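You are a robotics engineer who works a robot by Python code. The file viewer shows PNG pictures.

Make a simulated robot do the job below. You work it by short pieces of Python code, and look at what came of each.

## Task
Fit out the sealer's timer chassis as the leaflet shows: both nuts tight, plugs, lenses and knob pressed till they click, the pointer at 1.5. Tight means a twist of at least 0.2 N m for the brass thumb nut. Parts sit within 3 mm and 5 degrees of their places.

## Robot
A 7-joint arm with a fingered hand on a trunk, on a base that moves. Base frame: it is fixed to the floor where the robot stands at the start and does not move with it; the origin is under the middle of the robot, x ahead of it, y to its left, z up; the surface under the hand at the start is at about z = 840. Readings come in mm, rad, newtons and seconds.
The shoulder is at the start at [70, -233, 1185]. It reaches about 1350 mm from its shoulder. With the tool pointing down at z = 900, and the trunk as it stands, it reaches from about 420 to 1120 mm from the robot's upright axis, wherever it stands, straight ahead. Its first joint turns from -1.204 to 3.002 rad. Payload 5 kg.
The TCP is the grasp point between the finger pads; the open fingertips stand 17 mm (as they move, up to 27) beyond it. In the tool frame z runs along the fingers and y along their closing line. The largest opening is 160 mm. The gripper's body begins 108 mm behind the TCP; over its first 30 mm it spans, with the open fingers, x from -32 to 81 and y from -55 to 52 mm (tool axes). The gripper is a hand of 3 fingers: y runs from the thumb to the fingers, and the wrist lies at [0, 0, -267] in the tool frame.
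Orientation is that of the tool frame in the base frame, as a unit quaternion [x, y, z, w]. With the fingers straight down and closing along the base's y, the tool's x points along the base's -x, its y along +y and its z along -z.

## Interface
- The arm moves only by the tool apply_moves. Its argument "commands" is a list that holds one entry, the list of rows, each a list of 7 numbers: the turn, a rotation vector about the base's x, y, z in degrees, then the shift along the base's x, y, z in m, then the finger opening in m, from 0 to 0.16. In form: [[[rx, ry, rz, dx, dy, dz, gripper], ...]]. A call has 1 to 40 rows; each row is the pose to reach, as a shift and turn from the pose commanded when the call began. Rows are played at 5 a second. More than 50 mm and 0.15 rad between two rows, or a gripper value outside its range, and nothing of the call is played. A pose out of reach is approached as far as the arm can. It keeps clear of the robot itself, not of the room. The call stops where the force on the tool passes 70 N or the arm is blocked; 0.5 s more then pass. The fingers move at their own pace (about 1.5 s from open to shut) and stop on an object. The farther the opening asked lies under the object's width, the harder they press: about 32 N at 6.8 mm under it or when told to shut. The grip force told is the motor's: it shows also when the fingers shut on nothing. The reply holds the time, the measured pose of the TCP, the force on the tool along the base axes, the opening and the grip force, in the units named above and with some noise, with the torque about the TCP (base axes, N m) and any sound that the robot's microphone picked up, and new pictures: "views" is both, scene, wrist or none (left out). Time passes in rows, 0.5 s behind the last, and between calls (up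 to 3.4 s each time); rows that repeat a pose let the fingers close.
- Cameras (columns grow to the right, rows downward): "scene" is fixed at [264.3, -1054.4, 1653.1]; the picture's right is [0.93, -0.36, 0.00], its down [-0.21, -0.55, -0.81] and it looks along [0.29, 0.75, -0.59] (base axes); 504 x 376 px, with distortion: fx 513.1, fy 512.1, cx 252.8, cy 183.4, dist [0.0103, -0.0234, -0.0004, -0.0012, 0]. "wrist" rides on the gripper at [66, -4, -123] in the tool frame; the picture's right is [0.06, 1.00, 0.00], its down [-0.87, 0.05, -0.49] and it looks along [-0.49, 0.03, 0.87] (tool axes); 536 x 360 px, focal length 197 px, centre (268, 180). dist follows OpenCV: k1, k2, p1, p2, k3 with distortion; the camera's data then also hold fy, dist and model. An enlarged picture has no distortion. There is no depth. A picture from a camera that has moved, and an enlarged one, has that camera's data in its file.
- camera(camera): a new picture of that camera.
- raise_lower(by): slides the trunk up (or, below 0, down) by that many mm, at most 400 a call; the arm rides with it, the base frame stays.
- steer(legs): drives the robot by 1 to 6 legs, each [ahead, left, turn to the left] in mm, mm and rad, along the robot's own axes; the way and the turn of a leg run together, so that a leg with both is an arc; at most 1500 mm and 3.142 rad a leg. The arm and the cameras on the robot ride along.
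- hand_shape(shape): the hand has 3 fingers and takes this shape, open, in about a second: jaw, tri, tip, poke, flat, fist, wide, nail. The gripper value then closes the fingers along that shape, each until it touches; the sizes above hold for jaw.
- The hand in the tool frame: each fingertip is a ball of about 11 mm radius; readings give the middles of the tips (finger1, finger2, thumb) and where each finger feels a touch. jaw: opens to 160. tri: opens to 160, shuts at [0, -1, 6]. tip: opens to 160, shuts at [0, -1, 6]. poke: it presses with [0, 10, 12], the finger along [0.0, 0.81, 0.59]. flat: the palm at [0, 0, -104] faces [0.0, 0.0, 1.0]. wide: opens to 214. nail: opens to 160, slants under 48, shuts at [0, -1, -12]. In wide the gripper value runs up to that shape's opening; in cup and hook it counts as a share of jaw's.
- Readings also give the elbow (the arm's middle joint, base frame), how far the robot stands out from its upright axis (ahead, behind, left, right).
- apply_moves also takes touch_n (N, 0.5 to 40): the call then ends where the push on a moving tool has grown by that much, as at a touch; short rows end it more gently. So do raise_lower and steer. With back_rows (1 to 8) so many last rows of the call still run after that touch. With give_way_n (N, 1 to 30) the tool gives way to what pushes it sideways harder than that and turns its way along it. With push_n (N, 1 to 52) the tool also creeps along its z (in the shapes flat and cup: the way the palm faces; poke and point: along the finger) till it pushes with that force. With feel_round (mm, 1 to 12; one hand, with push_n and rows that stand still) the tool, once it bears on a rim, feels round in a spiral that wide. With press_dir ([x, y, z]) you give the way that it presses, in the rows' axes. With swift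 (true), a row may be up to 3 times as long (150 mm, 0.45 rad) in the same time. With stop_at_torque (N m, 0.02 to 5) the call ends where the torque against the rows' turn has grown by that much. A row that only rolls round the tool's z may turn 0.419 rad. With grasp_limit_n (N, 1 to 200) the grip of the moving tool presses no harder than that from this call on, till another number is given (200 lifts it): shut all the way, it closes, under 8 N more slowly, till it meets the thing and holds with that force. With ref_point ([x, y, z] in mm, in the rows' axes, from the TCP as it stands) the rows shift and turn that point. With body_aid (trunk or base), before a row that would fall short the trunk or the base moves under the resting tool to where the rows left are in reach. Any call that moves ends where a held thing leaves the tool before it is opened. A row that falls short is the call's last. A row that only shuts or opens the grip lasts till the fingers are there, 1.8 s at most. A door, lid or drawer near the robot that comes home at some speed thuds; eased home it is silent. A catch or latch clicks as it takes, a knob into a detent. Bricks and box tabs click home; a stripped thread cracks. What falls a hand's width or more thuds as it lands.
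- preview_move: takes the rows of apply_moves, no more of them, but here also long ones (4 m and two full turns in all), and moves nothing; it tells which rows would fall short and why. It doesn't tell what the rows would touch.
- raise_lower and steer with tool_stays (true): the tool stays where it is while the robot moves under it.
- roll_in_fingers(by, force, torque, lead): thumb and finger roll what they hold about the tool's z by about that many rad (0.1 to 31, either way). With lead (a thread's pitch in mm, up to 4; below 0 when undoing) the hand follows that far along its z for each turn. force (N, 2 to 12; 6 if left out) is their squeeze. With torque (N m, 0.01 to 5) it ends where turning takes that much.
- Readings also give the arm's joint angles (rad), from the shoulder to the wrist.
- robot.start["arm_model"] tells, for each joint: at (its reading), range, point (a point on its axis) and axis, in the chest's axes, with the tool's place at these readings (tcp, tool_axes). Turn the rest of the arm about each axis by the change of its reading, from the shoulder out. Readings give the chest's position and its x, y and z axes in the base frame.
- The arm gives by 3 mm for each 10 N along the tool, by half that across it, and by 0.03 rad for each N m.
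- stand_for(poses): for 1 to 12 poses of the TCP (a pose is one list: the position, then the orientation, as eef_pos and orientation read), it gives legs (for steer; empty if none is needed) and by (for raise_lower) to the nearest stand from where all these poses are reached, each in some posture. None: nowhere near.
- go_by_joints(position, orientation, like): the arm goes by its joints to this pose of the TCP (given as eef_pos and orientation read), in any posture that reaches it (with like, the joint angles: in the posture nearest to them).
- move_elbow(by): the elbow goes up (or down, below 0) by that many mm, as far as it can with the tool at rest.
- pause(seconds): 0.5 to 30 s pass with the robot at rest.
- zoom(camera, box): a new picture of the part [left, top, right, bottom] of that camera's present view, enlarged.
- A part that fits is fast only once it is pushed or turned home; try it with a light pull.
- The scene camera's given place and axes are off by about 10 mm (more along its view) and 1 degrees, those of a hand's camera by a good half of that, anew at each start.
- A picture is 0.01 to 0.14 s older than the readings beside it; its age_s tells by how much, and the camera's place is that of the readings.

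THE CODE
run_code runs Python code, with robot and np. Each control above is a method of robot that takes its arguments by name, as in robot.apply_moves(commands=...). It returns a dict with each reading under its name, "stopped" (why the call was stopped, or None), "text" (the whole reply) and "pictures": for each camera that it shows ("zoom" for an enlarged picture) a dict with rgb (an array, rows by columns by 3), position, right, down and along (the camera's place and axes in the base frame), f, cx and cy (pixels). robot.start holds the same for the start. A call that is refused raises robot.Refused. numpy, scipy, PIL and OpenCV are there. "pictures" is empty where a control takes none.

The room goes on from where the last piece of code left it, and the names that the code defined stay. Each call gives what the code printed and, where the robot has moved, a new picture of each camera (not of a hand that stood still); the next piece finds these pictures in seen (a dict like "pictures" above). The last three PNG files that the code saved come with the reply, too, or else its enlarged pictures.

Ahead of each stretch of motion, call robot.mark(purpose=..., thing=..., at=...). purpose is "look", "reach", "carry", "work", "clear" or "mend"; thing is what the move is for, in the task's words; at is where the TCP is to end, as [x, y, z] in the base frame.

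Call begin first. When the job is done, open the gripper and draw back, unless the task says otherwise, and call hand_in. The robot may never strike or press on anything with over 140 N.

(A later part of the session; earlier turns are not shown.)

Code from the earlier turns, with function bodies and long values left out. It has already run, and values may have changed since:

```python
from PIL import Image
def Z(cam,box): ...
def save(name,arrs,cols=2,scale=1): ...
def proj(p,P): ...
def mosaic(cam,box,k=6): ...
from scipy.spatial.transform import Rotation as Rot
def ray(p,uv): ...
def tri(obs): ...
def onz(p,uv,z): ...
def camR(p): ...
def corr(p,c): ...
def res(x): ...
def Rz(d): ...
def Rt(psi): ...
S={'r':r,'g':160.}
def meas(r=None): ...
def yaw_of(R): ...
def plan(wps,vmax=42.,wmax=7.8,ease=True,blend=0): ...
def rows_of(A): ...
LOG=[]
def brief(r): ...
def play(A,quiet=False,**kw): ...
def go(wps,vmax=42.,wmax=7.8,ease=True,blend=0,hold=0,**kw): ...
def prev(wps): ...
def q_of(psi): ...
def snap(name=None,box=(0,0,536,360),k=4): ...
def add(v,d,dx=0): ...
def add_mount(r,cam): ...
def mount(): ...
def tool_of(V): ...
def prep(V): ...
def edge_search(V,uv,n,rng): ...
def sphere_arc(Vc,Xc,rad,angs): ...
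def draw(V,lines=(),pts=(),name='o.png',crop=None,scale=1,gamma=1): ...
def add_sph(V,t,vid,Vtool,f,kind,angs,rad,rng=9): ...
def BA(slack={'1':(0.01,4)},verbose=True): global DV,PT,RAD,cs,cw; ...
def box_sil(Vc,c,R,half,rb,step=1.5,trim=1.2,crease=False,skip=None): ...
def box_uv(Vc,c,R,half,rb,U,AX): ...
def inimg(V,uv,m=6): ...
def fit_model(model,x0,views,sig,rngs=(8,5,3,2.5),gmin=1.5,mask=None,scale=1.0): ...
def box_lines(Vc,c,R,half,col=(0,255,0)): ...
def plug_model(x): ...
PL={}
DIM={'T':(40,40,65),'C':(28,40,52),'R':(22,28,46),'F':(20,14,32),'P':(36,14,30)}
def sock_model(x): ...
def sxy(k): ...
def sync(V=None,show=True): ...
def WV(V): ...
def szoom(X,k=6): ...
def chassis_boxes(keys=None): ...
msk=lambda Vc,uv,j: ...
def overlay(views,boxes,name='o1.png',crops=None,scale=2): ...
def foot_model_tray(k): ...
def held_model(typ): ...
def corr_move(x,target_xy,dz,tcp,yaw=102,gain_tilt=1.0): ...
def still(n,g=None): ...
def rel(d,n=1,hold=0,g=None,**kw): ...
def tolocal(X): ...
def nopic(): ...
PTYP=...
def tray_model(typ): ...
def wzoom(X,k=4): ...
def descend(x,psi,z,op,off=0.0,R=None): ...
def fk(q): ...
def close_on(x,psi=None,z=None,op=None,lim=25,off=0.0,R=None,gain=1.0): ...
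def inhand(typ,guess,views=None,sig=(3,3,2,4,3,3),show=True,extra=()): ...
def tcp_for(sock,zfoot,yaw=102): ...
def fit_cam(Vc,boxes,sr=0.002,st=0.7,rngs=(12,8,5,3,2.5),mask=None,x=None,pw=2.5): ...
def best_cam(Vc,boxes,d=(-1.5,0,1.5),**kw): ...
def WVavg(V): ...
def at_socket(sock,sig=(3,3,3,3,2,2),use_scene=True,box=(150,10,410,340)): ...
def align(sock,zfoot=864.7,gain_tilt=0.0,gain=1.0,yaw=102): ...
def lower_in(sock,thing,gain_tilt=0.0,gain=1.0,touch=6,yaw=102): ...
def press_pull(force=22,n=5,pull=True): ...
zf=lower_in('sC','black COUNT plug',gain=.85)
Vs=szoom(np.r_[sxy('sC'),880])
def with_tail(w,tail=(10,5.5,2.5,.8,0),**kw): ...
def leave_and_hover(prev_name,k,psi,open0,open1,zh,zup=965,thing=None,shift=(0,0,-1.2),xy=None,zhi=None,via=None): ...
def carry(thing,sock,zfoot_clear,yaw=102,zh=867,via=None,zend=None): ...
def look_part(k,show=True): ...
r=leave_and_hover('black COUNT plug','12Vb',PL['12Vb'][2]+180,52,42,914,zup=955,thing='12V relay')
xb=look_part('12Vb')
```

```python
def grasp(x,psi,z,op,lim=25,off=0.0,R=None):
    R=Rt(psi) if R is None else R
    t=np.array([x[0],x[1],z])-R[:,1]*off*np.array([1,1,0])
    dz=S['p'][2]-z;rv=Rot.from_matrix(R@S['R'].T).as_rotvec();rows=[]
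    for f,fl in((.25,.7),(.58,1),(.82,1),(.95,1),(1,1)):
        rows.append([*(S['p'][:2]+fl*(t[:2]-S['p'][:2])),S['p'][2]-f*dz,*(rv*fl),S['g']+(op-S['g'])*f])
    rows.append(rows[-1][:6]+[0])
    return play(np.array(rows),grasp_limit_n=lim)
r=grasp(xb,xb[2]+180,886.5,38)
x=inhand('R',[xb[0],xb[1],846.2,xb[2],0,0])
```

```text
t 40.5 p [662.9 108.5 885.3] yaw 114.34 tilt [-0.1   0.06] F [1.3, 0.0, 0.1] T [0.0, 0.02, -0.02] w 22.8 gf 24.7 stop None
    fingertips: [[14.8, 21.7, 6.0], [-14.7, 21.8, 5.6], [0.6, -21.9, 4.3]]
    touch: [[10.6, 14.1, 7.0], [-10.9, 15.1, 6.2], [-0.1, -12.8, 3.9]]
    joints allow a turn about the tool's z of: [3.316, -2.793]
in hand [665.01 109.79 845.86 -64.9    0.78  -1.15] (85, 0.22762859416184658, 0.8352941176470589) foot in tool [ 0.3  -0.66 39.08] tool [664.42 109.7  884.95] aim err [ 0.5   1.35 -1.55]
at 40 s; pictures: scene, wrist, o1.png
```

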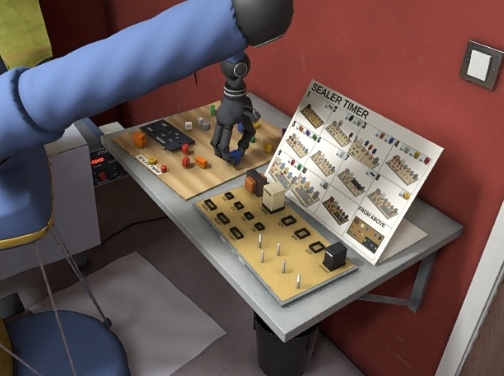

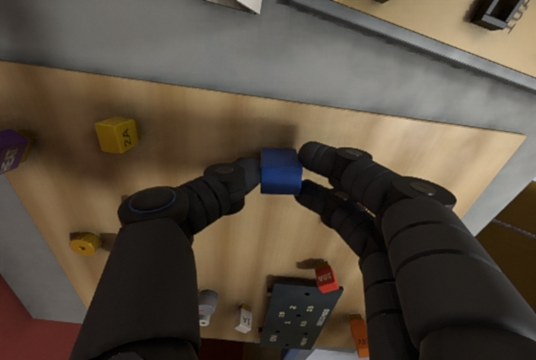

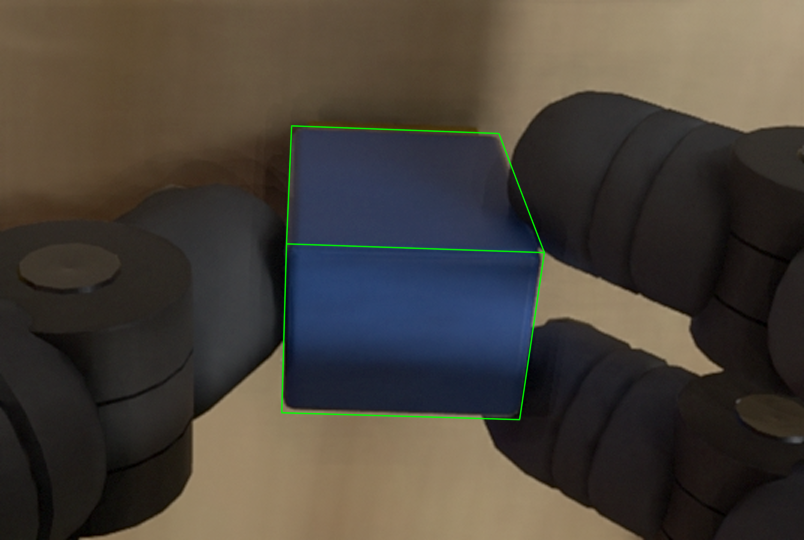

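```python
S['p']=np.array([663.8,108.8,885.6])
r=carry('12V relay','s12a',932,zh=866.5)
x=at_socket('s12a')
```

```text
t 44.2 p [ 704.  -180.5  906.1] yaw 101.03 tilt [0.15 0.18] F [0.3, 0.4, -0.4] T [-0.01, 0.02, 0.0] w 23.1 gf 25.1 stop None
    fingertips: [[14.8, 21.7, 6.0], [-14.7, 21.8, 5.6], [0.3, -20.7, 4.4]]
    touch: [[10.8, 14.8, 6.3], [-10.9, 14.9, 5.8], [-0.8, -13.7, 4.2]]
    joints allow a turn about the tool's z of: [3.665, -2.443]
 cam fit: rot [-0.04  0.08 -0.01] shift(base) [-0.31 -0.91  0.37] (270, 0.39, 0.8)
 pred [ 704.62 -181.08  867.4   -78.17    0.57   -1.51] 
 wrist [ 703.94 -181.94  868.53  -77.32   -2.34   -1.82] (81, 0.6602463516624879, 0.654320987654321) 
 both  [ 704.22 -180.74  867.36  -77.97    0.36   -2.31] (180, 0.4604436880784385, 0.8166666666666667) scene shift [ 0.14  0.   -0.29] 
 off [-0.86  0.28] tool [ 703.89 -181.07  906.49] aim err [-0.49 -0.22  0.9 ]
at 44 s; pictures: scene, wrist, o1.png
```

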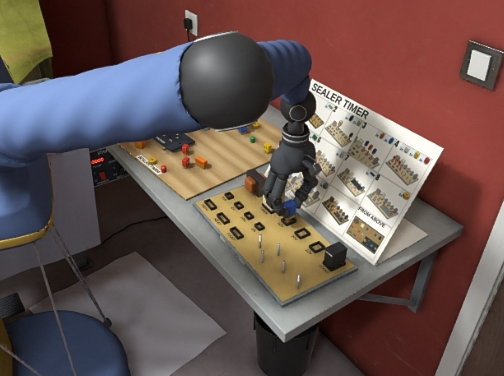

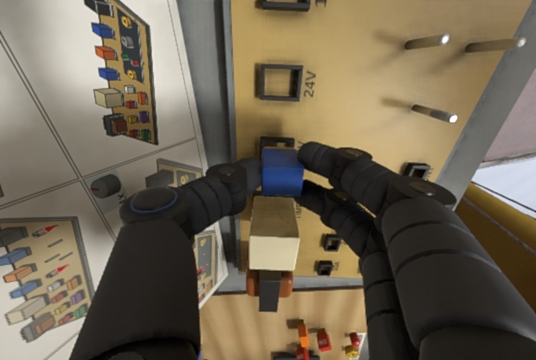

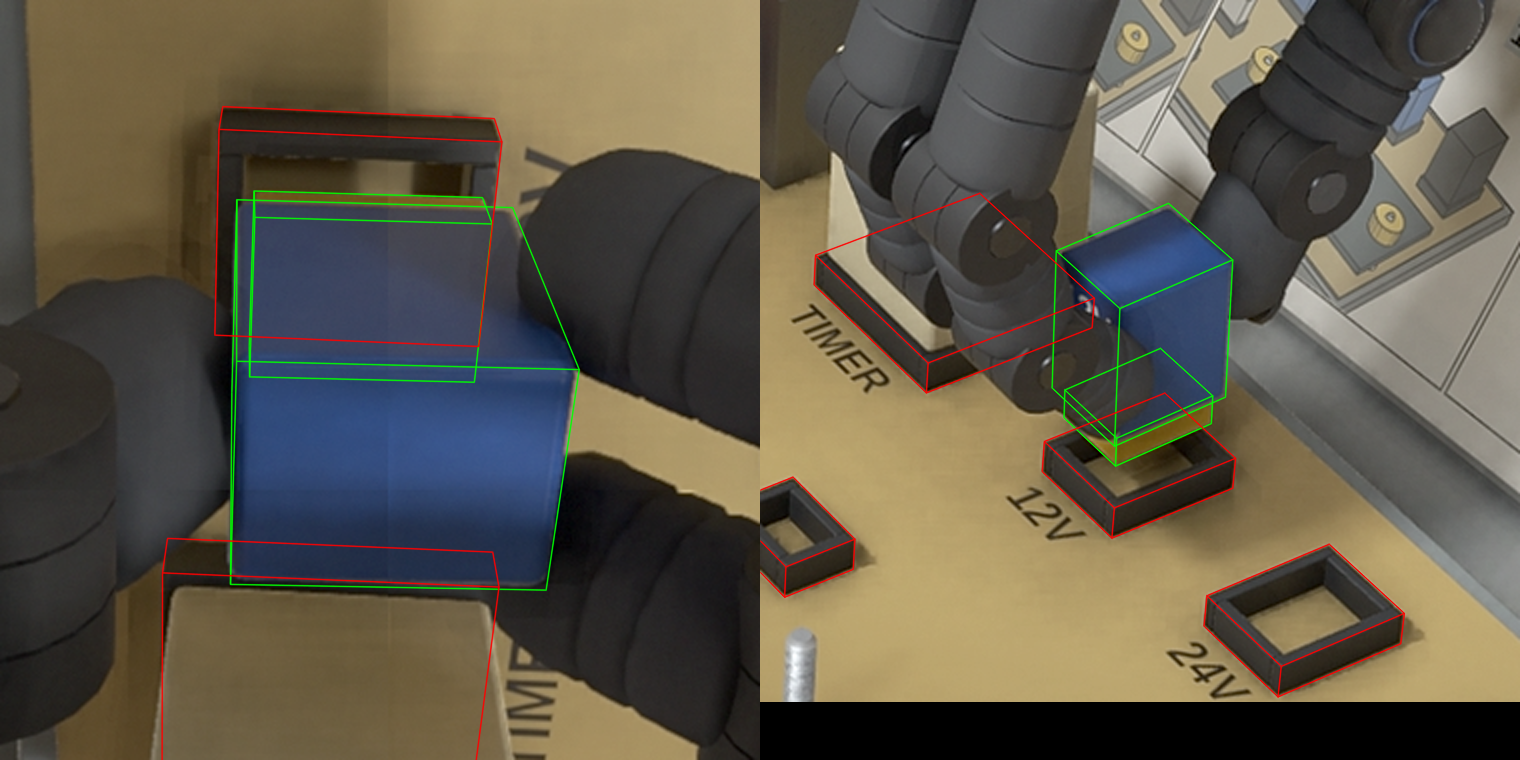

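```python
def press_pull(force=22,n=5,pull=True,up=None):
    r=play(still(n),push_n=force);f=S['hold'][1]
    zf=meas(r)[0][2]-f[2];snapd='snap' in r['text'] or 'click' in r['text'];print('foot at %.1f'%zf,'snap',snapd)
    if pull and snapd:
        p0=S['p'].copy();r=rel([0,0,up or force/2.0],n=3,hold=2);print('rise %.1f'%(meas(r)[0][2]-p0[2]),'pull',r['mean force'][2])
        S['p']=(meas(r)[0]+p0)/2;S['p'][2]=meas(r)[0][2]-r['mean force'][2]/2.3
    return snapd
zf=lower_in('s12a','12V relay',gain_tilt=.6)
if zf<859: press_pull()
Vs=szoom(np.r_[sxy('s12a'),880]);Image.fromarray(Vs['rgb']).save('vs.png')
```

```text
t 46.1 p [ 707.6 -181.   897.2] yaw 101.03 tilt [-1.27 -0.29] F [-0.5, 1.1, -0.3] T [0.03, 0.05, -0.05] w 23.2 gf 25.1 stop stopped in row 7: the force on the tool changed by as much as was asked; the commanded pose now lies on the row's line, as far along as the tool got
    fingertips: [[14.7, 21.2, 6.5], [-15.1, 21.7, 5.4], [0.0, -21.9, 4.2]]
    touch: [[10.8, 15.6, 5.4], [-11.1, 15.9, 5.2], [0.1, -12.6, 4.1]]
    joints allow a turn about the tool's z of: [3.665, -2.443]
    stopped in row 7: the force on the tool changed by as much as was asked; the commanded pose now lies on the row's line, as far along as the tool got
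foot at 858.1 (rim 862.2, home 852.2)
t 47.4 p [ 706.4 -180.9  891. ] yaw 101.03 tilt [-1.11 -0.27] F [-1.9, 1.1, 18.6] T [-0.01, 0.05, -0.01] w 23.9 gf 25.1 stop None
    mean force: [-1.43, 0.73, 12.24]
    fingertips: [[14.7, 21.2, 6.5], [-15.1, 21.7, 5.4], [-0.2, -20.8, 4.1]]
    touch: [[11.1, 14.7, 5.4], [-10.5, 15.8, 4.4], [0.4, -12.9, 3.6]]
    joints allow a turn about the tool's z of: [3.665, -2.443]
    heard: snap
foot at 851.9 snap True
t 48.4 p [ 706.4 -180.4  891.2] yaw 101.12 tilt [-1.2 -0.2] F [-0.3, 2.2, -5.5] T [0.04, -0.02, -0.03] w 23.3 gf 25.0 stop None
    mean force: [-0.57, 1.8, -4.48]
    fingertips: [[14.9, 22.7, 6.4], [-15.4, 21.8, 5.4], [0.0, -21.2, 3.6]]
    touch: [[11.0, 14.5, 6.2], [-11.7, 15.3, 5.3], [0.2, -12.7, 4.2]]
    joints allow a turn about the tool's z of: [3.665, -2.443]
rise 0.2 pull -4.48
at 48 s; pictures: scene, wrist, vs.png
```

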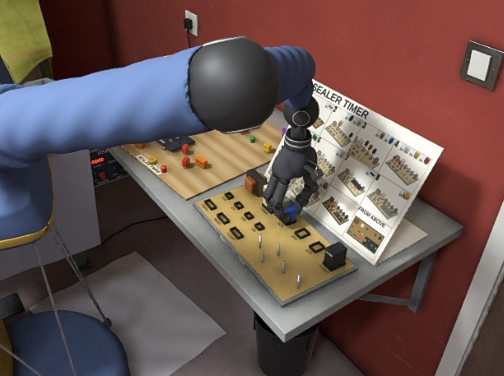

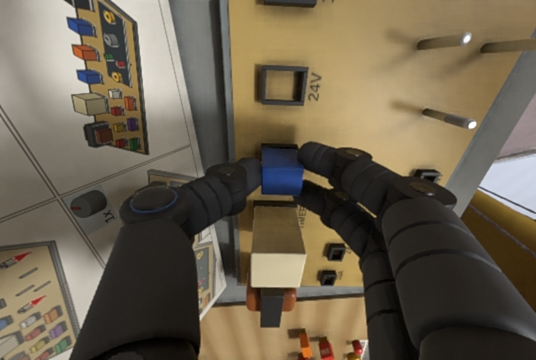

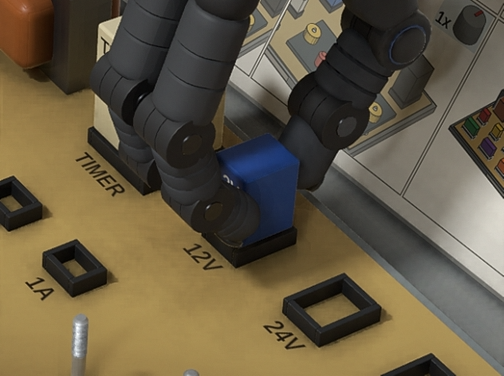

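```python
def okpart(x,k): return np.linalg.norm(x[:2]-PL[k][:2])<2.5 and abs(x[2]-PL[k][2])<3
r=leave_and_hover('12V relay','24V',PL['24V'][2],40,42,914,zup=955,thing='24V relay',zhi=950)
xb=look_part('24V',show=False)
assert okpart(xb,'24V')
r=grasp(xb,xb[2],886.5,38)
x=inhand('R',[xb[0],xb[1],846.2,xb[2],0,0])
```

```text
opened 35.9 [0.3, 0.3, -0.1]
t 54.0 p [428.3 288.7 917. ] yaw 43.33 tilt [-0.06 -0.15] F [-0.2, 0.4, 0.0] T [0.01, -0.01, -0.02] w 41.1 gf 0.0 stop None
    fingertips: [[14.7, 31.4, 6.5], [-15.1, 30.5, 7.3], [-0.1, -32.6, 5.0]]
    joints allow a turn about the tool's z of: [1.571, -4.538]
part 24V [427.55 287.01  42.82 848.15] (92, 0.19225012968782923, 0.9782608695652174) vs map [-1.22 -1.29 -0.53] | tool [428.35 287.86 915.94] aim err [-0.42 -0.44  1.94] yaw 43.33 | part in tool xy [ 1.15 -0.07]
t 56.5 p [428.1 288.2 886.1] yaw 42.82 tilt [ 0.04 -0.11] F [-0.3, -0.1, -0.3] T [-0.04, 0.02, -0.01] w 23.6 gf 17.8 stop None
    fingertips: [[15.4, 20.5, 6.1], [-15.0, 20.0, 5.8], [0.2, -23.0, 3.5]]
    touch: [[11.5, 12.9, 6.2], [-10.2, 13.6, 6.5], [-0.5, -14.8, 4.2]]
    joints allow a turn about the tool's z of: [1.571, -4.538]
in hand [427.93 286.91 847.64  43.96  -0.31  -0.53] (85, 0.2150367204791303, 0.9176470588235294) foot in tool [ 1.1  -1.04 38.24] tool [428.06 288.43 885.88] aim err [ 0.51  1.42 -0.62]
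at 57 s; pictures: scene, wrist, o1.png
```

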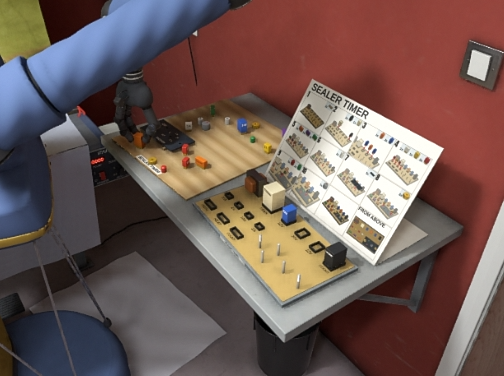

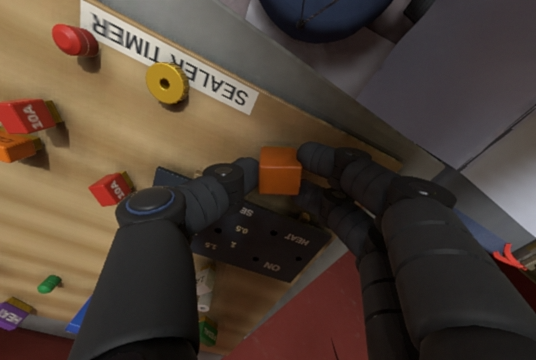

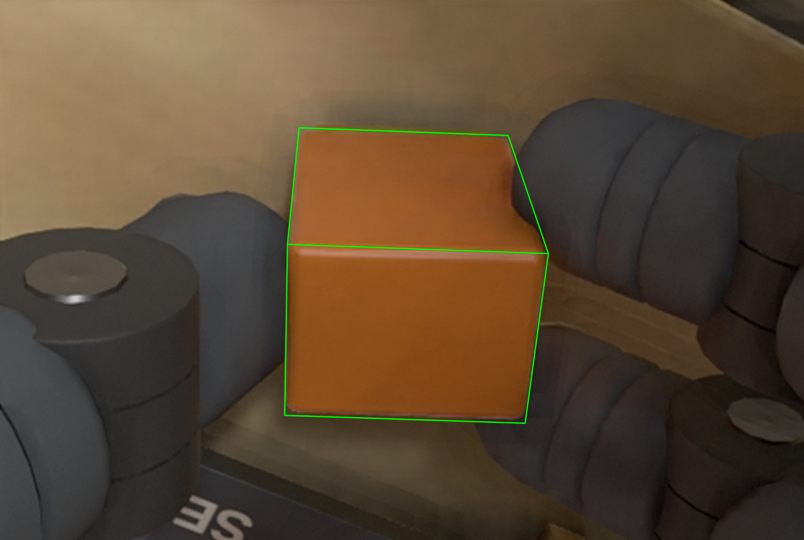

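```python
S['p']=np.array([428.0,288.0,886.1])
r=carry('24V relay','s24',928,zh=866)
x=at_socket('s24')
```

```text
t 61.5 p [ 713.5 -236.2  903.9] yaw 101.03 tilt [-0.25  0.06] F [0.2, -0.4, -0.9] T [-0.03, 0.02, -0.02] w 22.9 gf 25.1 stop None
    fingertips: [[15.1, 19.6, 6.1], [-15.0, 20.0, 5.8], [0.2, -23.0, 3.5]]
    touch: [[11.4, 12.3, 6.1], [-9.6, 13.9, 6.6], [0.5, -14.0, 4.5]]
    joints allow a turn about the tool's z of: [3.665, -2.269]
 cam fit: rot [-0.05 -0.01  0.03] shift(base) [ 0.59 -0.47  0.14] (387, 0.39, 0.84)
 pred [ 715.39 -237.44  865.5   102.22    0.35   -0.24] 
 wrist [ 715.88 -238.24  866.03  103.23   -0.62   -1.17] (83, 0.2515701841986706, 0.8072289156626506) 
 both  [ 715.78 -236.81  864.6   103.65    0.54   -1.57] (182, 0.6359508735179817, 0.7912087912087912) scene shift [ 0.18 -0.07 -0.27] 
 off [-0.94 -1.02] tool [ 714.37 -236.57  903.75] aim err [-1.12 -1.67 -0.49]
at 62 s; pictures: scene, wrist, o1.png
```

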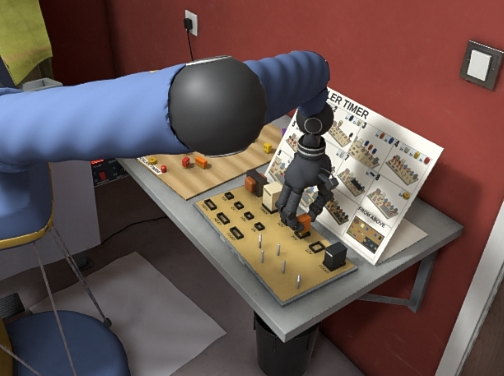

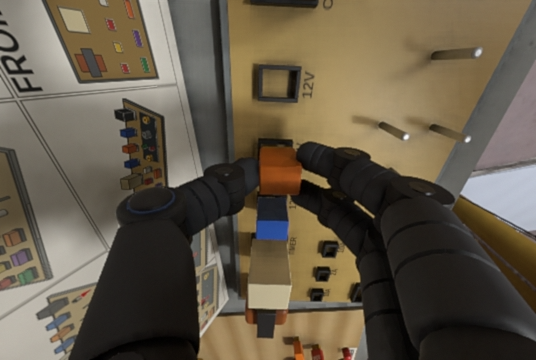

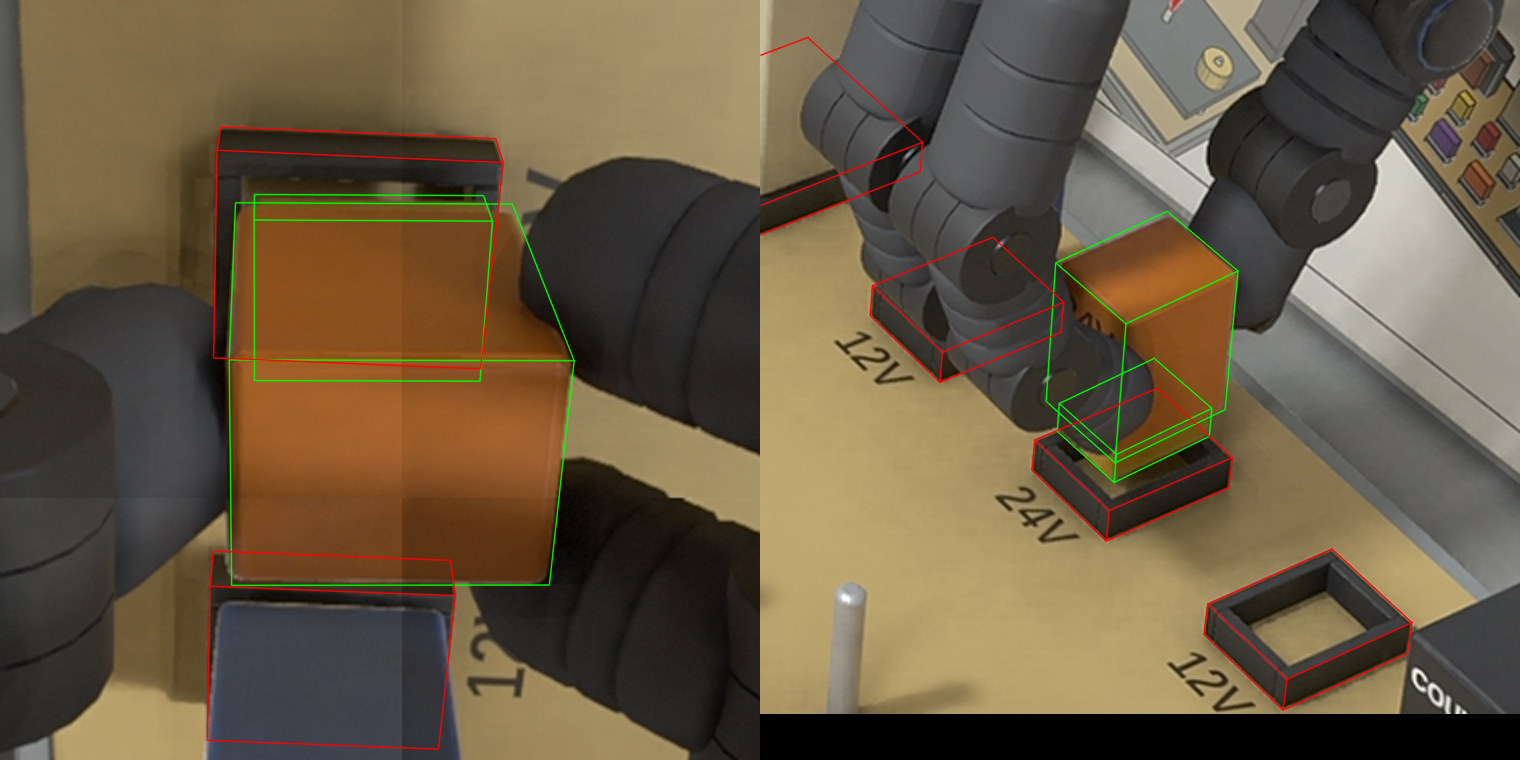

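```python
S['held_x'][3]=102.9
zf=lower_in('s24','24V relay',gain_tilt=.4)
if zf<859: press_pull()
Vs=szoom(np.r_[sxy('s24'),880]);Image.fromarray(Vs['rgb']).save('vs.png')
```

```text
t 63.1 p [ 719.  -234.4  900.1] yaw 100.14 tilt [-0.41  0.04] F [-0.5, -0.4, 0.3] T [-0.04, -0.05, -0.02] w 23.3 gf 25.3 stop stopped in row 5: the force on the tool changed by as much as was asked; the commanded pose now lies on the row's line, as far along as the tool got
    fingertips: [[15.1, 21.7, 6.0], [-15.0, 20.0, 5.8], [0.0, -21.9, 3.3]]
    touch: [[12.3, 14.3, 6.4], [-8.7, 13.4, 6.2], [-0.3, -14.0, 3.7]]
    joints allow a turn about the tool's z of: [3.665, -2.269]
    stopped in row 5: the force on the tool changed by as much as was asked; the commanded pose now lies on the row's line, as far along as the tool got
foot at 861.0 (rim 862.2, home 852.2)
at 63 s; pictures: scene, wrist, vs.png
```

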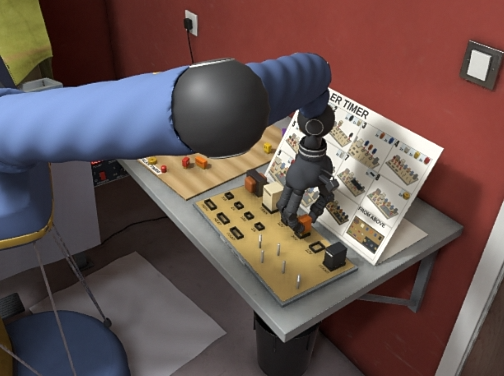

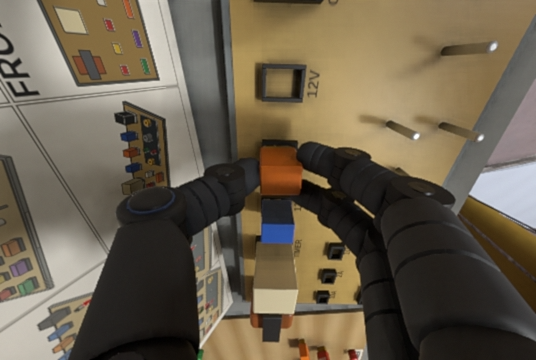

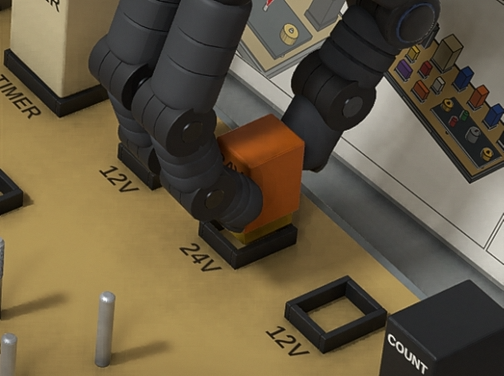

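```python
for r_ in LOG[9:]: print(r_['clock'],r_['eef_pos'],r_['chest position'],r_['chest axes'][2][:2],r_['joint angles'])
x=at_socket('s24')
```

```text
20.9 [710.5, 148.6, 921.1] [4.0, 106.5, 1185.4] [0.0048, -0.0025] [2.033, 0.267, -1.984, 1.838, -1.182, 0.347, 0.41]
22.3 [717.4, 147.3, 890.2] [6.8, 107.3, 1185.6] [0.005, -0.0023] [2.004, 0.258, -2.012, 1.826, -1.155, 0.316, 0.403]
23.8 [713.6, 147.9, 892.2] [6.7, 107.4, 1185.7] [0.0049, -0.0022] [2.005, 0.26, -2.011, 1.833, -1.155, 0.314, 0.407]
27.7 [736.3, -351.0, 915.3] [5.0, 104.0, 1184.9] [0.0041, -0.0054] [2.244, 0.918, -2.367, 1.81, -1.251, 0.314, -0.998]
28.5 [742.6, -350.7, 910.1] [5.1, 104.2, 1184.9] [0.0041, -0.0052] [2.232, 0.911, -2.365, 1.798, -1.244, 0.314, -0.993]
30.2 [740.7, -350.0, 902.1] [4.8, 104.3, 1184.8] [0.0039, -0.0052] [2.222, 0.913, -2.363, 1.799, -1.239, 0.307, -1.0]
31.4 [741.8, -348.2, 896.8] [2.6, 104.0, 1183.6] [0.0024, -0.0046] [2.206, 0.913, -2.361, 1.796, -1.232, 0.298, -1.0]
32.5 [740.3, -350.5, 896.7] [5.1, 103.8, 1184.6] [0.0038, -0.0052] [2.21, 0.915, -2.358, 1.796, -1.237, 0.302, -1.002]
33.2 [740.2, -350.5, 896.9] [5.5, 103.6, 1184.7] [0.0041, -0.0053] [2.21, 0.915, -2.358, 1.798, -1.239, 0.3, -1.0]
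34.1 [742.0, -349.6, 897.1] [5.5, 103.9, 1184.8] [0.0041, -0.0051] [2.21, 0.915, -2.358, 1.798, -1.237, 0.298, -1.0]
38.2 [664.6, 108.1, 915.5] [6.0, 106.0, 1185.1] [0.0046, -0.0025] [2.077, 0.339, -2.021, 1.99, -1.136, 0.323, -0.374]
40.5 [662.9, 108.5, 885.3] [5.0, 108.0, 1183.7] [0.0047, -0.0025] [2.049, 0.33, -2.047, 1.988, -1.11, 0.288, -0.377]
44.2 [704.0, -180.5, 906.1] [4.8, 105.6, 1185.8] [0.0043, -0.0043] [2.162, 0.768, -2.224, 1.99, -1.203, 0.283, -0.623]
46.1 [707.6, -181.0, 897.2] [4.8, 105.7, 1185.8] [0.0042, -0.0042] [2.142, 0.752, -2.227, 1.965, -1.208, 0.297, -0.635]
47.4 [706.4, -180.9, 891.0] [2.0, 105.9, 1187.6] [0.0026, -0.0036] [2.128, 0.752, -2.225, 1.963, -1.203, 0.284, -0.637]
48.4 [706.4, -180.4, 891.2] [6.0, 105.3, 1184.3] [0.0046, -0.0043] [2.131, 0.756, -2.222, 1.967, -1.208, 0.288, -0.635]
49.3 [707.2, -180.6, 893.0] [5.6, 105.2, 1184.5] [0.0043, -0.0043] [2.133, 0.754, -2.222, 1.965, -1.21, 0.288, -0.635]
54.0 [428.3, 288.7, 917.0] [4.6, 109.2, 1186.7] [0.004, -0.0011] [2.049, -0.009, -1.758, 2.204, -1.138, 0.274, 1.473]
56.5 [428.1, 288.2, 886.1] [4.6, 109.3, 1186.7] [0.0041, -0.001] [2.009, -0.024, -1.791, 2.203, -1.133, 0.22, 1.48]
61.5 [713.5, -236.2, 903.9] [3.9, 104.0, 1185.7] [0.0042, -0.0047] [2.154, 0.836, -2.231, 1.936, -1.25, 0.279, -0.745]
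63.1 [719.0, -234.4, 900.1] [3.9, 104.0, 1185.6] [0.0042, -0.0046] [2.14, 0.833, -2.225, 1.927, -1.248, 0.274, -0.733]
 cam fit: rot [-0.01  0.05 -0.02] shift(base) [-0.3  -0.24 -0.3 ] (351, 0.39, 0.85)
 pred [ 719.26 -235.32  859.78  102.77    0.56   -1.39] 
 wrist [ 720.   -237.09  860.94  102.51   -1.51   -2.75] (84, 0.36786902090190976, 0.7619047619047619) 
 both  [ 719.21 -235.52  860.13  102.42    0.24   -1.99] (181, 0.32924041572880186, 0.7900552486187845) scene shift [ 0.17 -0.08 -0.29] 
 off [2.49 0.27] tool [ 717.97 -235.09  898.93] aim err [-1.03 -0.69 -1.17]
at 63 s; pictures: o1.png
```

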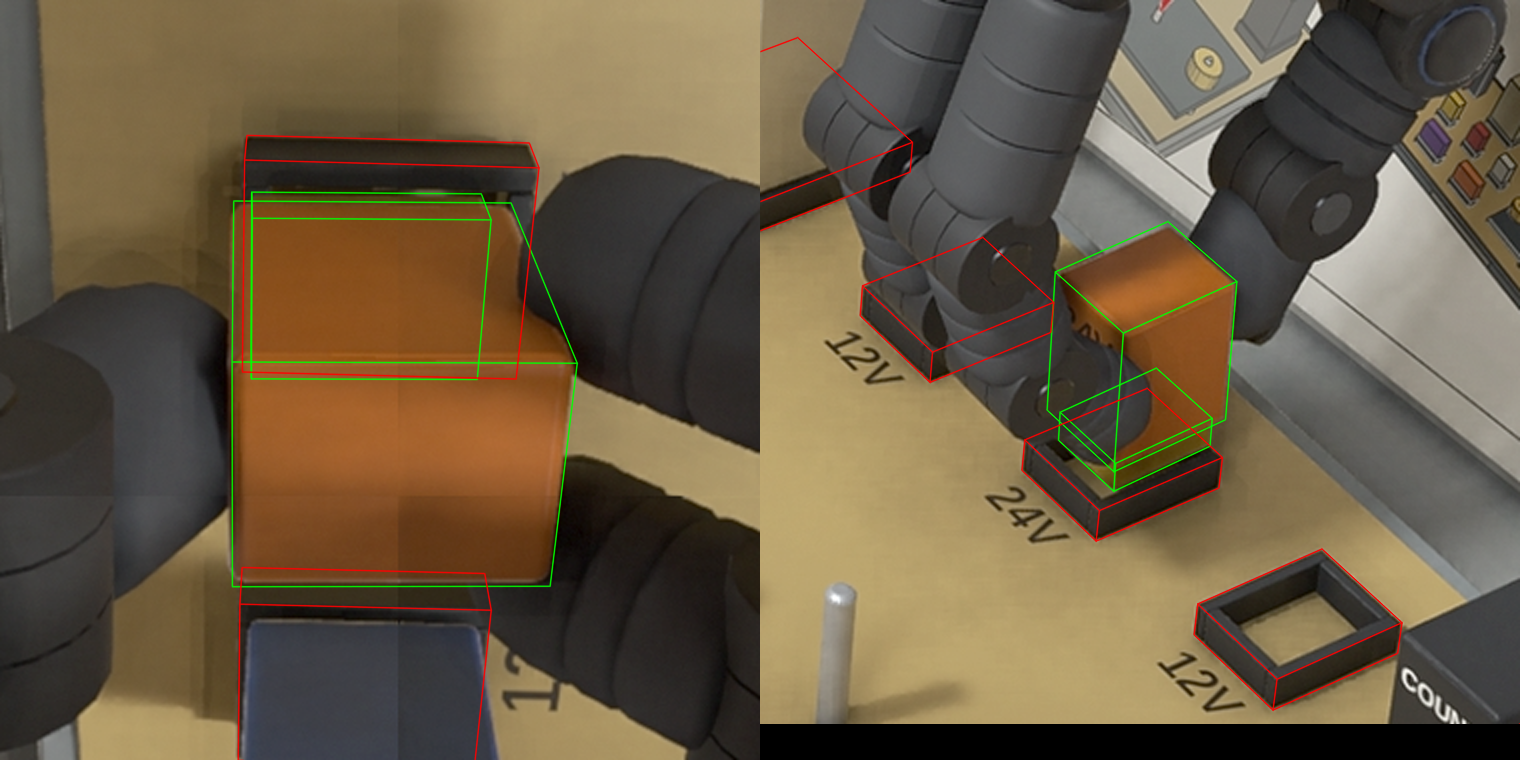

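```python
zf=lower_in('s24','24V relay',gain_tilt=.0,gain=.9)
if zf<859: press_pull()
Vs=szoom(np.r_[sxy('s24'),880]);Image.fromarray(Vs['rgb']).save('vs.png')
```

```text
t 64.6 p [ 714.7 -234.5  896.5] yaw 99.65 tilt [-0.18  0.15] F [3.8, 0.9, -0.9] T [0.0, -0.06, 0.0] w 23.4 gf 24.6 stop stopped in row 5: the force on the tool changed by as much as was asked; the commanded pose now lies on the row's line, as far along as the tool got
    fingertips: [[15.1, 21.7, 6.0], [-15.1, 18.9, 5.9], [0.2, -23.1, 4.5]]
    touch: [[13.5, 13.5, 5.8], [-8.9, 13.3, 6.2], [0.3, -14.3, 4.1]]
    joints allow a turn about the tool's z of: [3.665, -2.269]
    stopped in row 5: the force on the tool changed by as much as was asked; the commanded pose now lies on the row's line, as far along as the tool got
foot at 857.7 (rim 862.2, home 852.2)
t 66.1 p [ 715.  -234.3  890.3] yaw 99.66 tilt [-0.32 -0.03] F [5.8, -1.0, 20.6] T [-0.03, -0.1, -0.02] w 23.8 gf 25.0 stop None
    mean force: [5.6, -0.43, 14.3]
    fingertips: [[15.2, 20.2, 5.6], [-15.1, 18.9, 5.9], [0.2, -23.1, 4.5]]
    touch: [[13.6, 12.8, 4.2], [-8.8, 14.0, 4.9], [-0.2, -14.3, 4.3]]
    joints allow a turn about the tool's z of: [3.665, -2.269]
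    heard: snap
foot at 851.5 snap True
t 67.3 p [ 714.  -234.3  892.7] yaw 99.49 tilt [-0.25  0.06] F [9.2, 1.3, -6.3] T [0.06, -0.29, 0.0] w 22.5 gf 25.3 stop None
    mean force: [9.24, 2.44, -6.38]
    fingertips: [[15.2, 20.2, 5.6], [-15.2, 18.1, 5.9], [-0.8, -24.4, 3.6]]
    touch: [[13.6, 11.9, 5.8], [-8.4, 12.6, 6.4], [-0.2, -14.7, 5.2]]
    joints allow a turn about the tool's z of: [3.665, -2.269]
rise 2.4 pull -6.38
at 67 s; pictures: scene, wrist, vs.png
```

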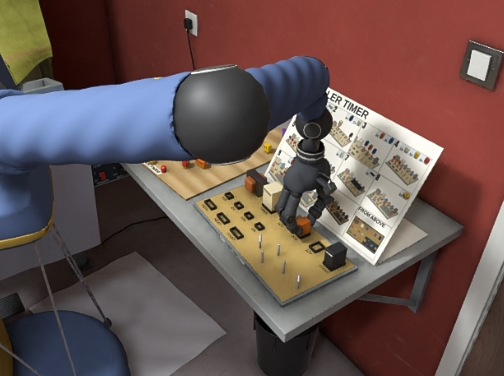

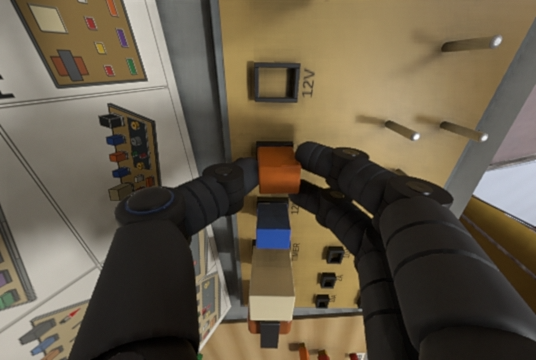

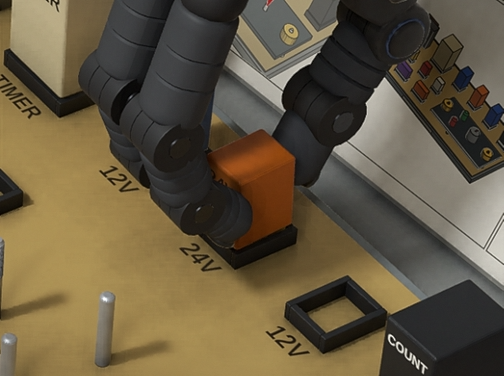

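```python
def cmd_from_force():
    r=S['r'];F=np.array(r.get('mean force',r['contact_force']));return meas(r)[0]-F/np.array([5,5,2.3]),F/np.array([5,5,2.3])
S['p'],sh=cmd_from_force()
r=leave_and_hover('24V relay','12Va',PL['12Va'][2],40,42,914,zup=955,thing='12V relay',zhi=950,shift=sh,via=[([700,0,958],60,42)])
xb=look_part('12Va',show=False)
assert okpart(xb,'12Va')
r=grasp(xb,xb[2],886.5,38)
x=inhand('R',[xb[0],xb[1],846.2,xb[2],0,0])
```

```text
opened 35.6 [0.4, 0.5, 0.6]
t 72.6 p [748.4 275.4 912.3] yaw 5.05 tilt [-0.49  0.67] F [-0.4, 0.0, 1.0] T [-0.02, 0.01, 0.02] w 41.1 gf 0.0 stop None
    fingertips: [[15.3, 30.8, 6.9], [-14.5, 31.3, 5.3], [0.1, -33.1, 4.7]]
    joints allow a turn about the tool's z of: [1.571, -4.712]
part 12Va [746.61 276.74   5.37 845.27] (92, 0.2126394016932755, 0.9565217391304348) vs map [-1.19  0.88  0.16] | tool [748.1  275.79 911.82] aim err [ 0.3  -0.07 -2.18] yaw 5.17 | part in tool xy [1.36 0.97]
t 74.8 p [747.7 276.5 887.4] yaw 5.16 tilt [-0.38  0.79] F [1.0, 0.3, -0.2] T [-0.05, 0.02, 0.01] w 22.7 gf 17.3 stop None
    fingertips: [[14.6, 21.1, 6.2], [-15.4, 21.2, 6.3], [0.4, -22.7, 4.9]]
    touch: [[11.9, 13.8, 5.9], [-11.1, 14.2, 5.8], [0.4, -14.2, 4.2]]
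    joints allow a turn about the tool's z of: [1.571, -4.712]
in hand [746.38 275.57 845.21   5.64   0.01   0.49] (92, 0.35610830620277306, 0.8804347826086957) foot in tool [ 0.11 -1.3  40.42] tool [746.63 276.38 885.64] aim err [ 0.02 -0.36 -0.86]
at 75 s; pictures: scene, wrist, o1.png
```

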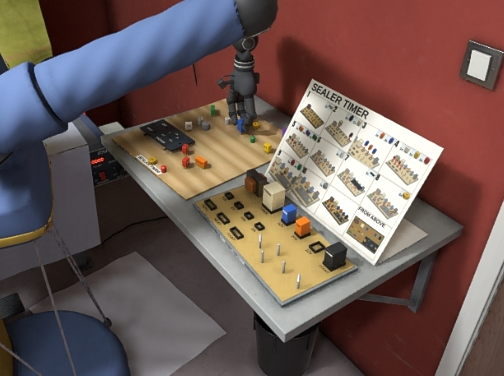

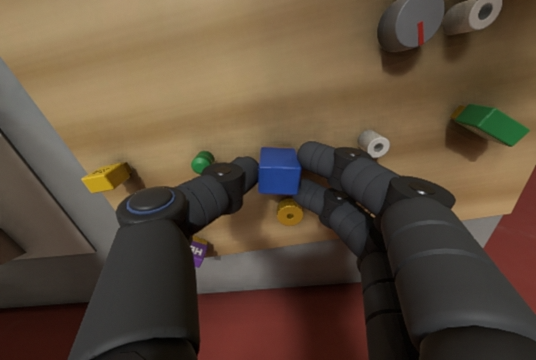

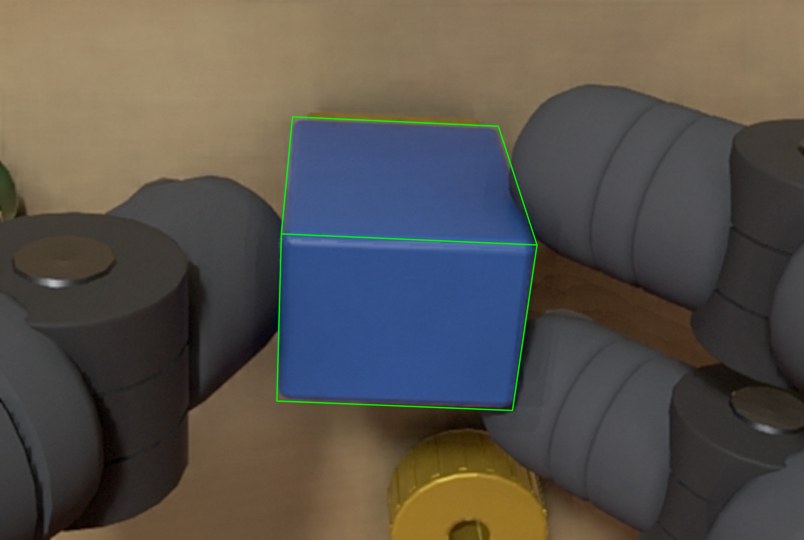

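```python
def resync_R():
    c=robot.camera(camera='wrist')['pictures']['wrist']
    S['R']=Rot.from_matrix([meas()[1],tool_of(c)[1]]).mean().as_matrix()
resync_R()
S['p']=np.array([747.1,276.4,886.3])
r=carry('12V relay','s12b',932,zh=866,via=[(700,30,Rz(48)@S['R'])],zend=922)
x=at_socket('s12b')
```

```text
t 79.9 p [ 727.4 -291.3  905.9] yaw 101.61 tilt [-0.45 -0.37] F [0.3, 0.6, -0.8] T [0.0, 0.01, 0.0] w 23.4 gf 24.9 stop None
    fingertips: [[14.6, 21.1, 6.2], [-15.2, 21.0, 4.6], [0.8, -21.9, 4.4]]
    touch: [[10.5, 13.8, 6.4], [-11.5, 14.4, 4.4], [0.4, -14.5, 3.2]]
    joints allow a turn about the tool's z of: [3.84, -2.094]
 cam fit: rot [ 0.03  0.12 -0.03] shift(base) [-0.52 -0.52  0.01] (535, 0.33, 0.82)
 pred [ 728.23 -291.83  865.08  102.14   -0.35   -0.25] 
 wrist [ 727.92 -291.57  867.25  103.08    0.87   -0.95] (81, 0.40000456163361237, 0.8518518518518519) 
 both  [ 727.91 -291.37  866.22  102.73    0.3    -1.38] (179, 0.4713247233960017, 0.8324022346368715) scene shift [ 0.19 -0.12 -0.47] 
 off [-0.46 -0.8 ] tool [ 727.26 -291.77  905.52] aim err [-0.3  -1.37 -0.92]
at 80 s; pictures: scene, wrist, o1.png
```

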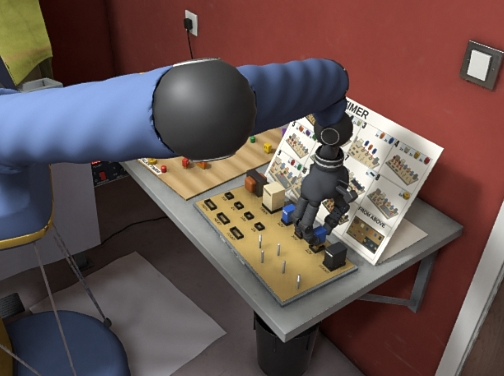

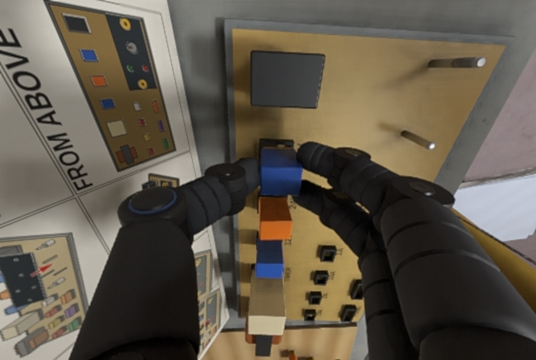

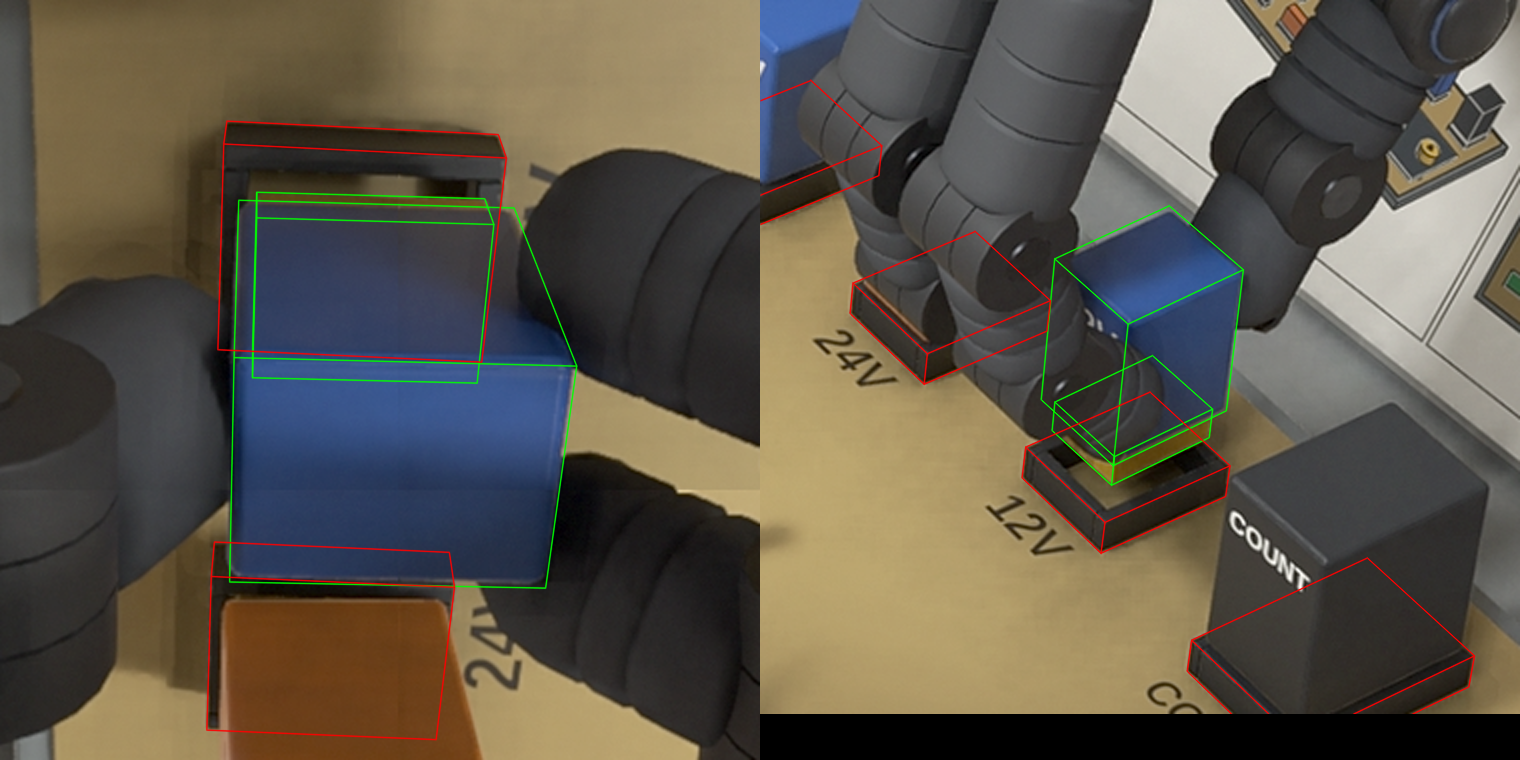

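```python
def damp(d):
    d=d.copy()
    d[0]=max(0,d[0]-1.0)*0.7 if d[0]>0 else d[0]*0.65
    d[1]*=0.8
    return d
def lower_in(sock,thing,gain_tilt=0.0,touch=6,yaw=102,gyaw=.6):
    x=S['held_x'].copy();e=(yaw-x[3]+90)%180-90;x[3]=yaw-e*gyaw
    d,dR=corr_move(x,sxy(sock),0,S['p'],yaw=yaw,gain_tilt=gain_tilt);d=damp(d)
    f=S['hold'][1];R1=dR@S['R'];P1=S['p']+d
    robot.mark(purpose='work',thing=thing,at=[float(P1[0]),float(P1[1]),float(852.2+f[2])])
    gap=x[2]-862.2
    r=go([(P1-[0,0,max(0,gap-2)*.5],R1,None),(P1-[0,0,gap+10],R1,None)],vmax=2.5,ease=False,touch_n=touch)
    S['R']=R1
    zf=meas(r)[0][2]-f[2];print('foot at %.1f (rim 862.2, home 852.2)'%zf)
    return zf
zf=lower_in('s12b','12V relay')
if zf<859: press_pull()
Vs=szoom(np.r_[sxy('s12b'),880]);Image.fromarray(Vs['rgb']).save('vs.png')
```

```text
t 81.8 p [ 728.9 -290.8  896.2] yaw 101.04 tilt [-0.61 -0.38] F [-1.3, 0.0, -0.7] T [-0.04, 0.03, 0.0] w 23.2 gf 25.2 stop stopped in row 6: the force on the tool changed by as much as was asked; the commanded pose now lies on the row's line, as far along as the tool got
    fingertips: [[14.6, 21.1, 6.2], [-15.2, 21.0, 4.6], [0.8, -21.9, 4.4]]
    touch: [[12.1, 13.8, 6.0], [-9.8, 14.7, 4.4], [0.4, -14.2, 3.6]]
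    joints allow a turn about the tool's z of: [3.84, -2.094]
    stopped in row 6: the force on the tool changed by as much as was asked; the commanded pose now lies on the row's line, as far along as the tool got
foot at 856.9 (rim 862.2, home 852.2)
t 83.0 p [ 729.1 -289.   892.1] yaw 100.87 tilt [-0.36 -0.44] F [-0.4, -1.3, 17.8] T [-0.05, 0.1, 0.0] w 24.2 gf 25.3 stop None
    mean force: [-1.73, -1.83, 11.76]
    fingertips: [[14.6, 21.1, 6.2], [-14.4, 20.2, 5.1], [0.8, -21.9, 4.4]]
    touch: [[12.4, 14.1, 6.0], [-10.5, 14.8, 4.8], [-0.3, -13.6, 4.0]]
    joints allow a turn about the tool's z of: [3.84, -2.094]
    heard: snap
foot at 852.8 snap True
t 84.3 p [ 728.  -290.9  891.7] yaw 100.96 tilt [-0.38 -0.28] F [1.3, -1.2, -4.5] T [-0.01, -0.04, -0.01] w 24.1 gf 24.9 stop None
    mean force: [1.64, 0.22, -5.31]
    fingertips: [[14.6, 21.1, 6.2], [-15.4, 21.2, 4.9], [0.8, -21.9, 4.4]]
    touch: [[12.3, 13.6, 6.1], [-9.3, 13.9, 4.6], [0.0, -14.8, 3.2]]
    joints allow a turn about the tool's z of: [3.84, -2.094]
rise -0.4 pull -5.31
at 84 s; pictures: scene, wrist, vs.png
```

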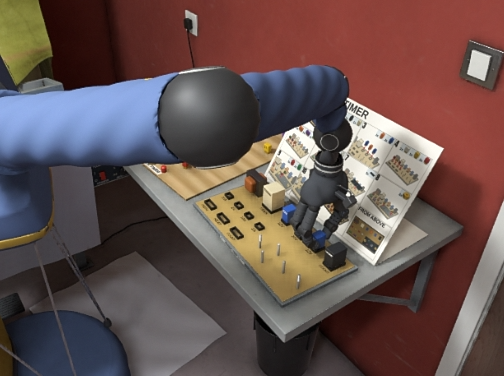

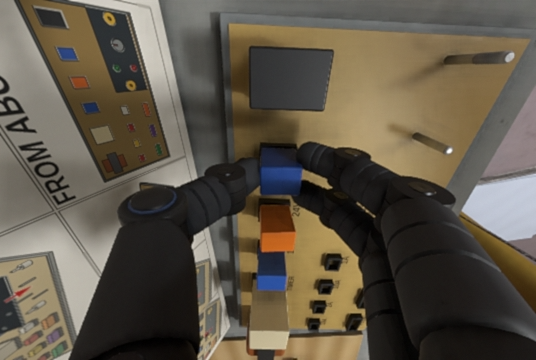

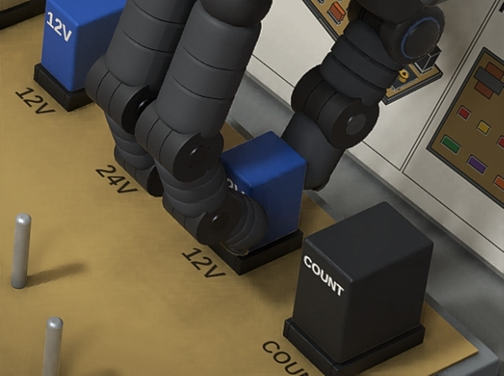

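```python
S['p'],sh=cmd_from_force()
S['R']=Rot.from_matrix([S['R'],meas()[1]]).mean().as_matrix()
r=leave_and_hover('12V relay','1A',PL['1A'][2],40,28,901,zup=950,thing='1A fuse',zhi=935,shift=sh,via=[([668,-40,952],55,34)])
xb=look_part('1A',show=False)
assert okpart(xb,'1A')
resync_R()
r=grasp(xb,xb[2],875.5,22,off=0.7)
x=inhand('F',[xb[0],xb[1],846.2,xb[2],0,0])
```

```text
opened 34.7 [0.2, -0.2, 0.4]
t 90.1 p [592.2 340.8 901.8] yaw -14.25 tilt [-0.1   0.13] F [0.6, 0.7, -0.4] T [-0.01, -0.04, -0.02] w 28.0 gf 0.1 stop None
    fingertips: [[15.2, 23.8, 7.1], [-16.1, 24.1, 6.1], [0.7, -25.5, 5.7]]
    joints allow a turn about the tool's z of: [0.873, -4.363]
part 1A [591.12 338.96 -13.56 846.97] (54, 0.281968570144963, 0.9074074074074074) vs map [-0.59  0.18  1.04] | tool [591.76 340.96 901.39] aim err [0.05 2.18 0.39] yaw -14.26 | part in tool xy [ 0.11 -2.11]
t 92.3 p [590.4 338.3 875.5] yaw -13.89 tilt [ 0.33 -0.16] F [0.4, -1.1, 0.4] T [0.01, 0.04, -0.01] w 8.1 gf 25.4 stop None
    fingertips: [[15.1, 10.4, 3.7], [-14.8, 16.1, 5.7], [-0.1, -11.5, 3.2]]
    touch: [[8.6, 8.9, 6.2], [-11.8, 8.1, 5.1], [-1.9, -3.4, 4.4]]
    joints allow a turn about the tool's z of: [0.873, -4.363]
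in hand [590.87 339.22 845.67 -21.13  -3.37   4.  ] (30, 0.1910447863605647, 0.8666666666666667) foot in tool [ 0.72  0.48 28.59] tool [591.26 338.6  874.26] aim err [ 0.3   0.31 -1.24]
at 92 s; pictures: scene, wrist, o1.png
```

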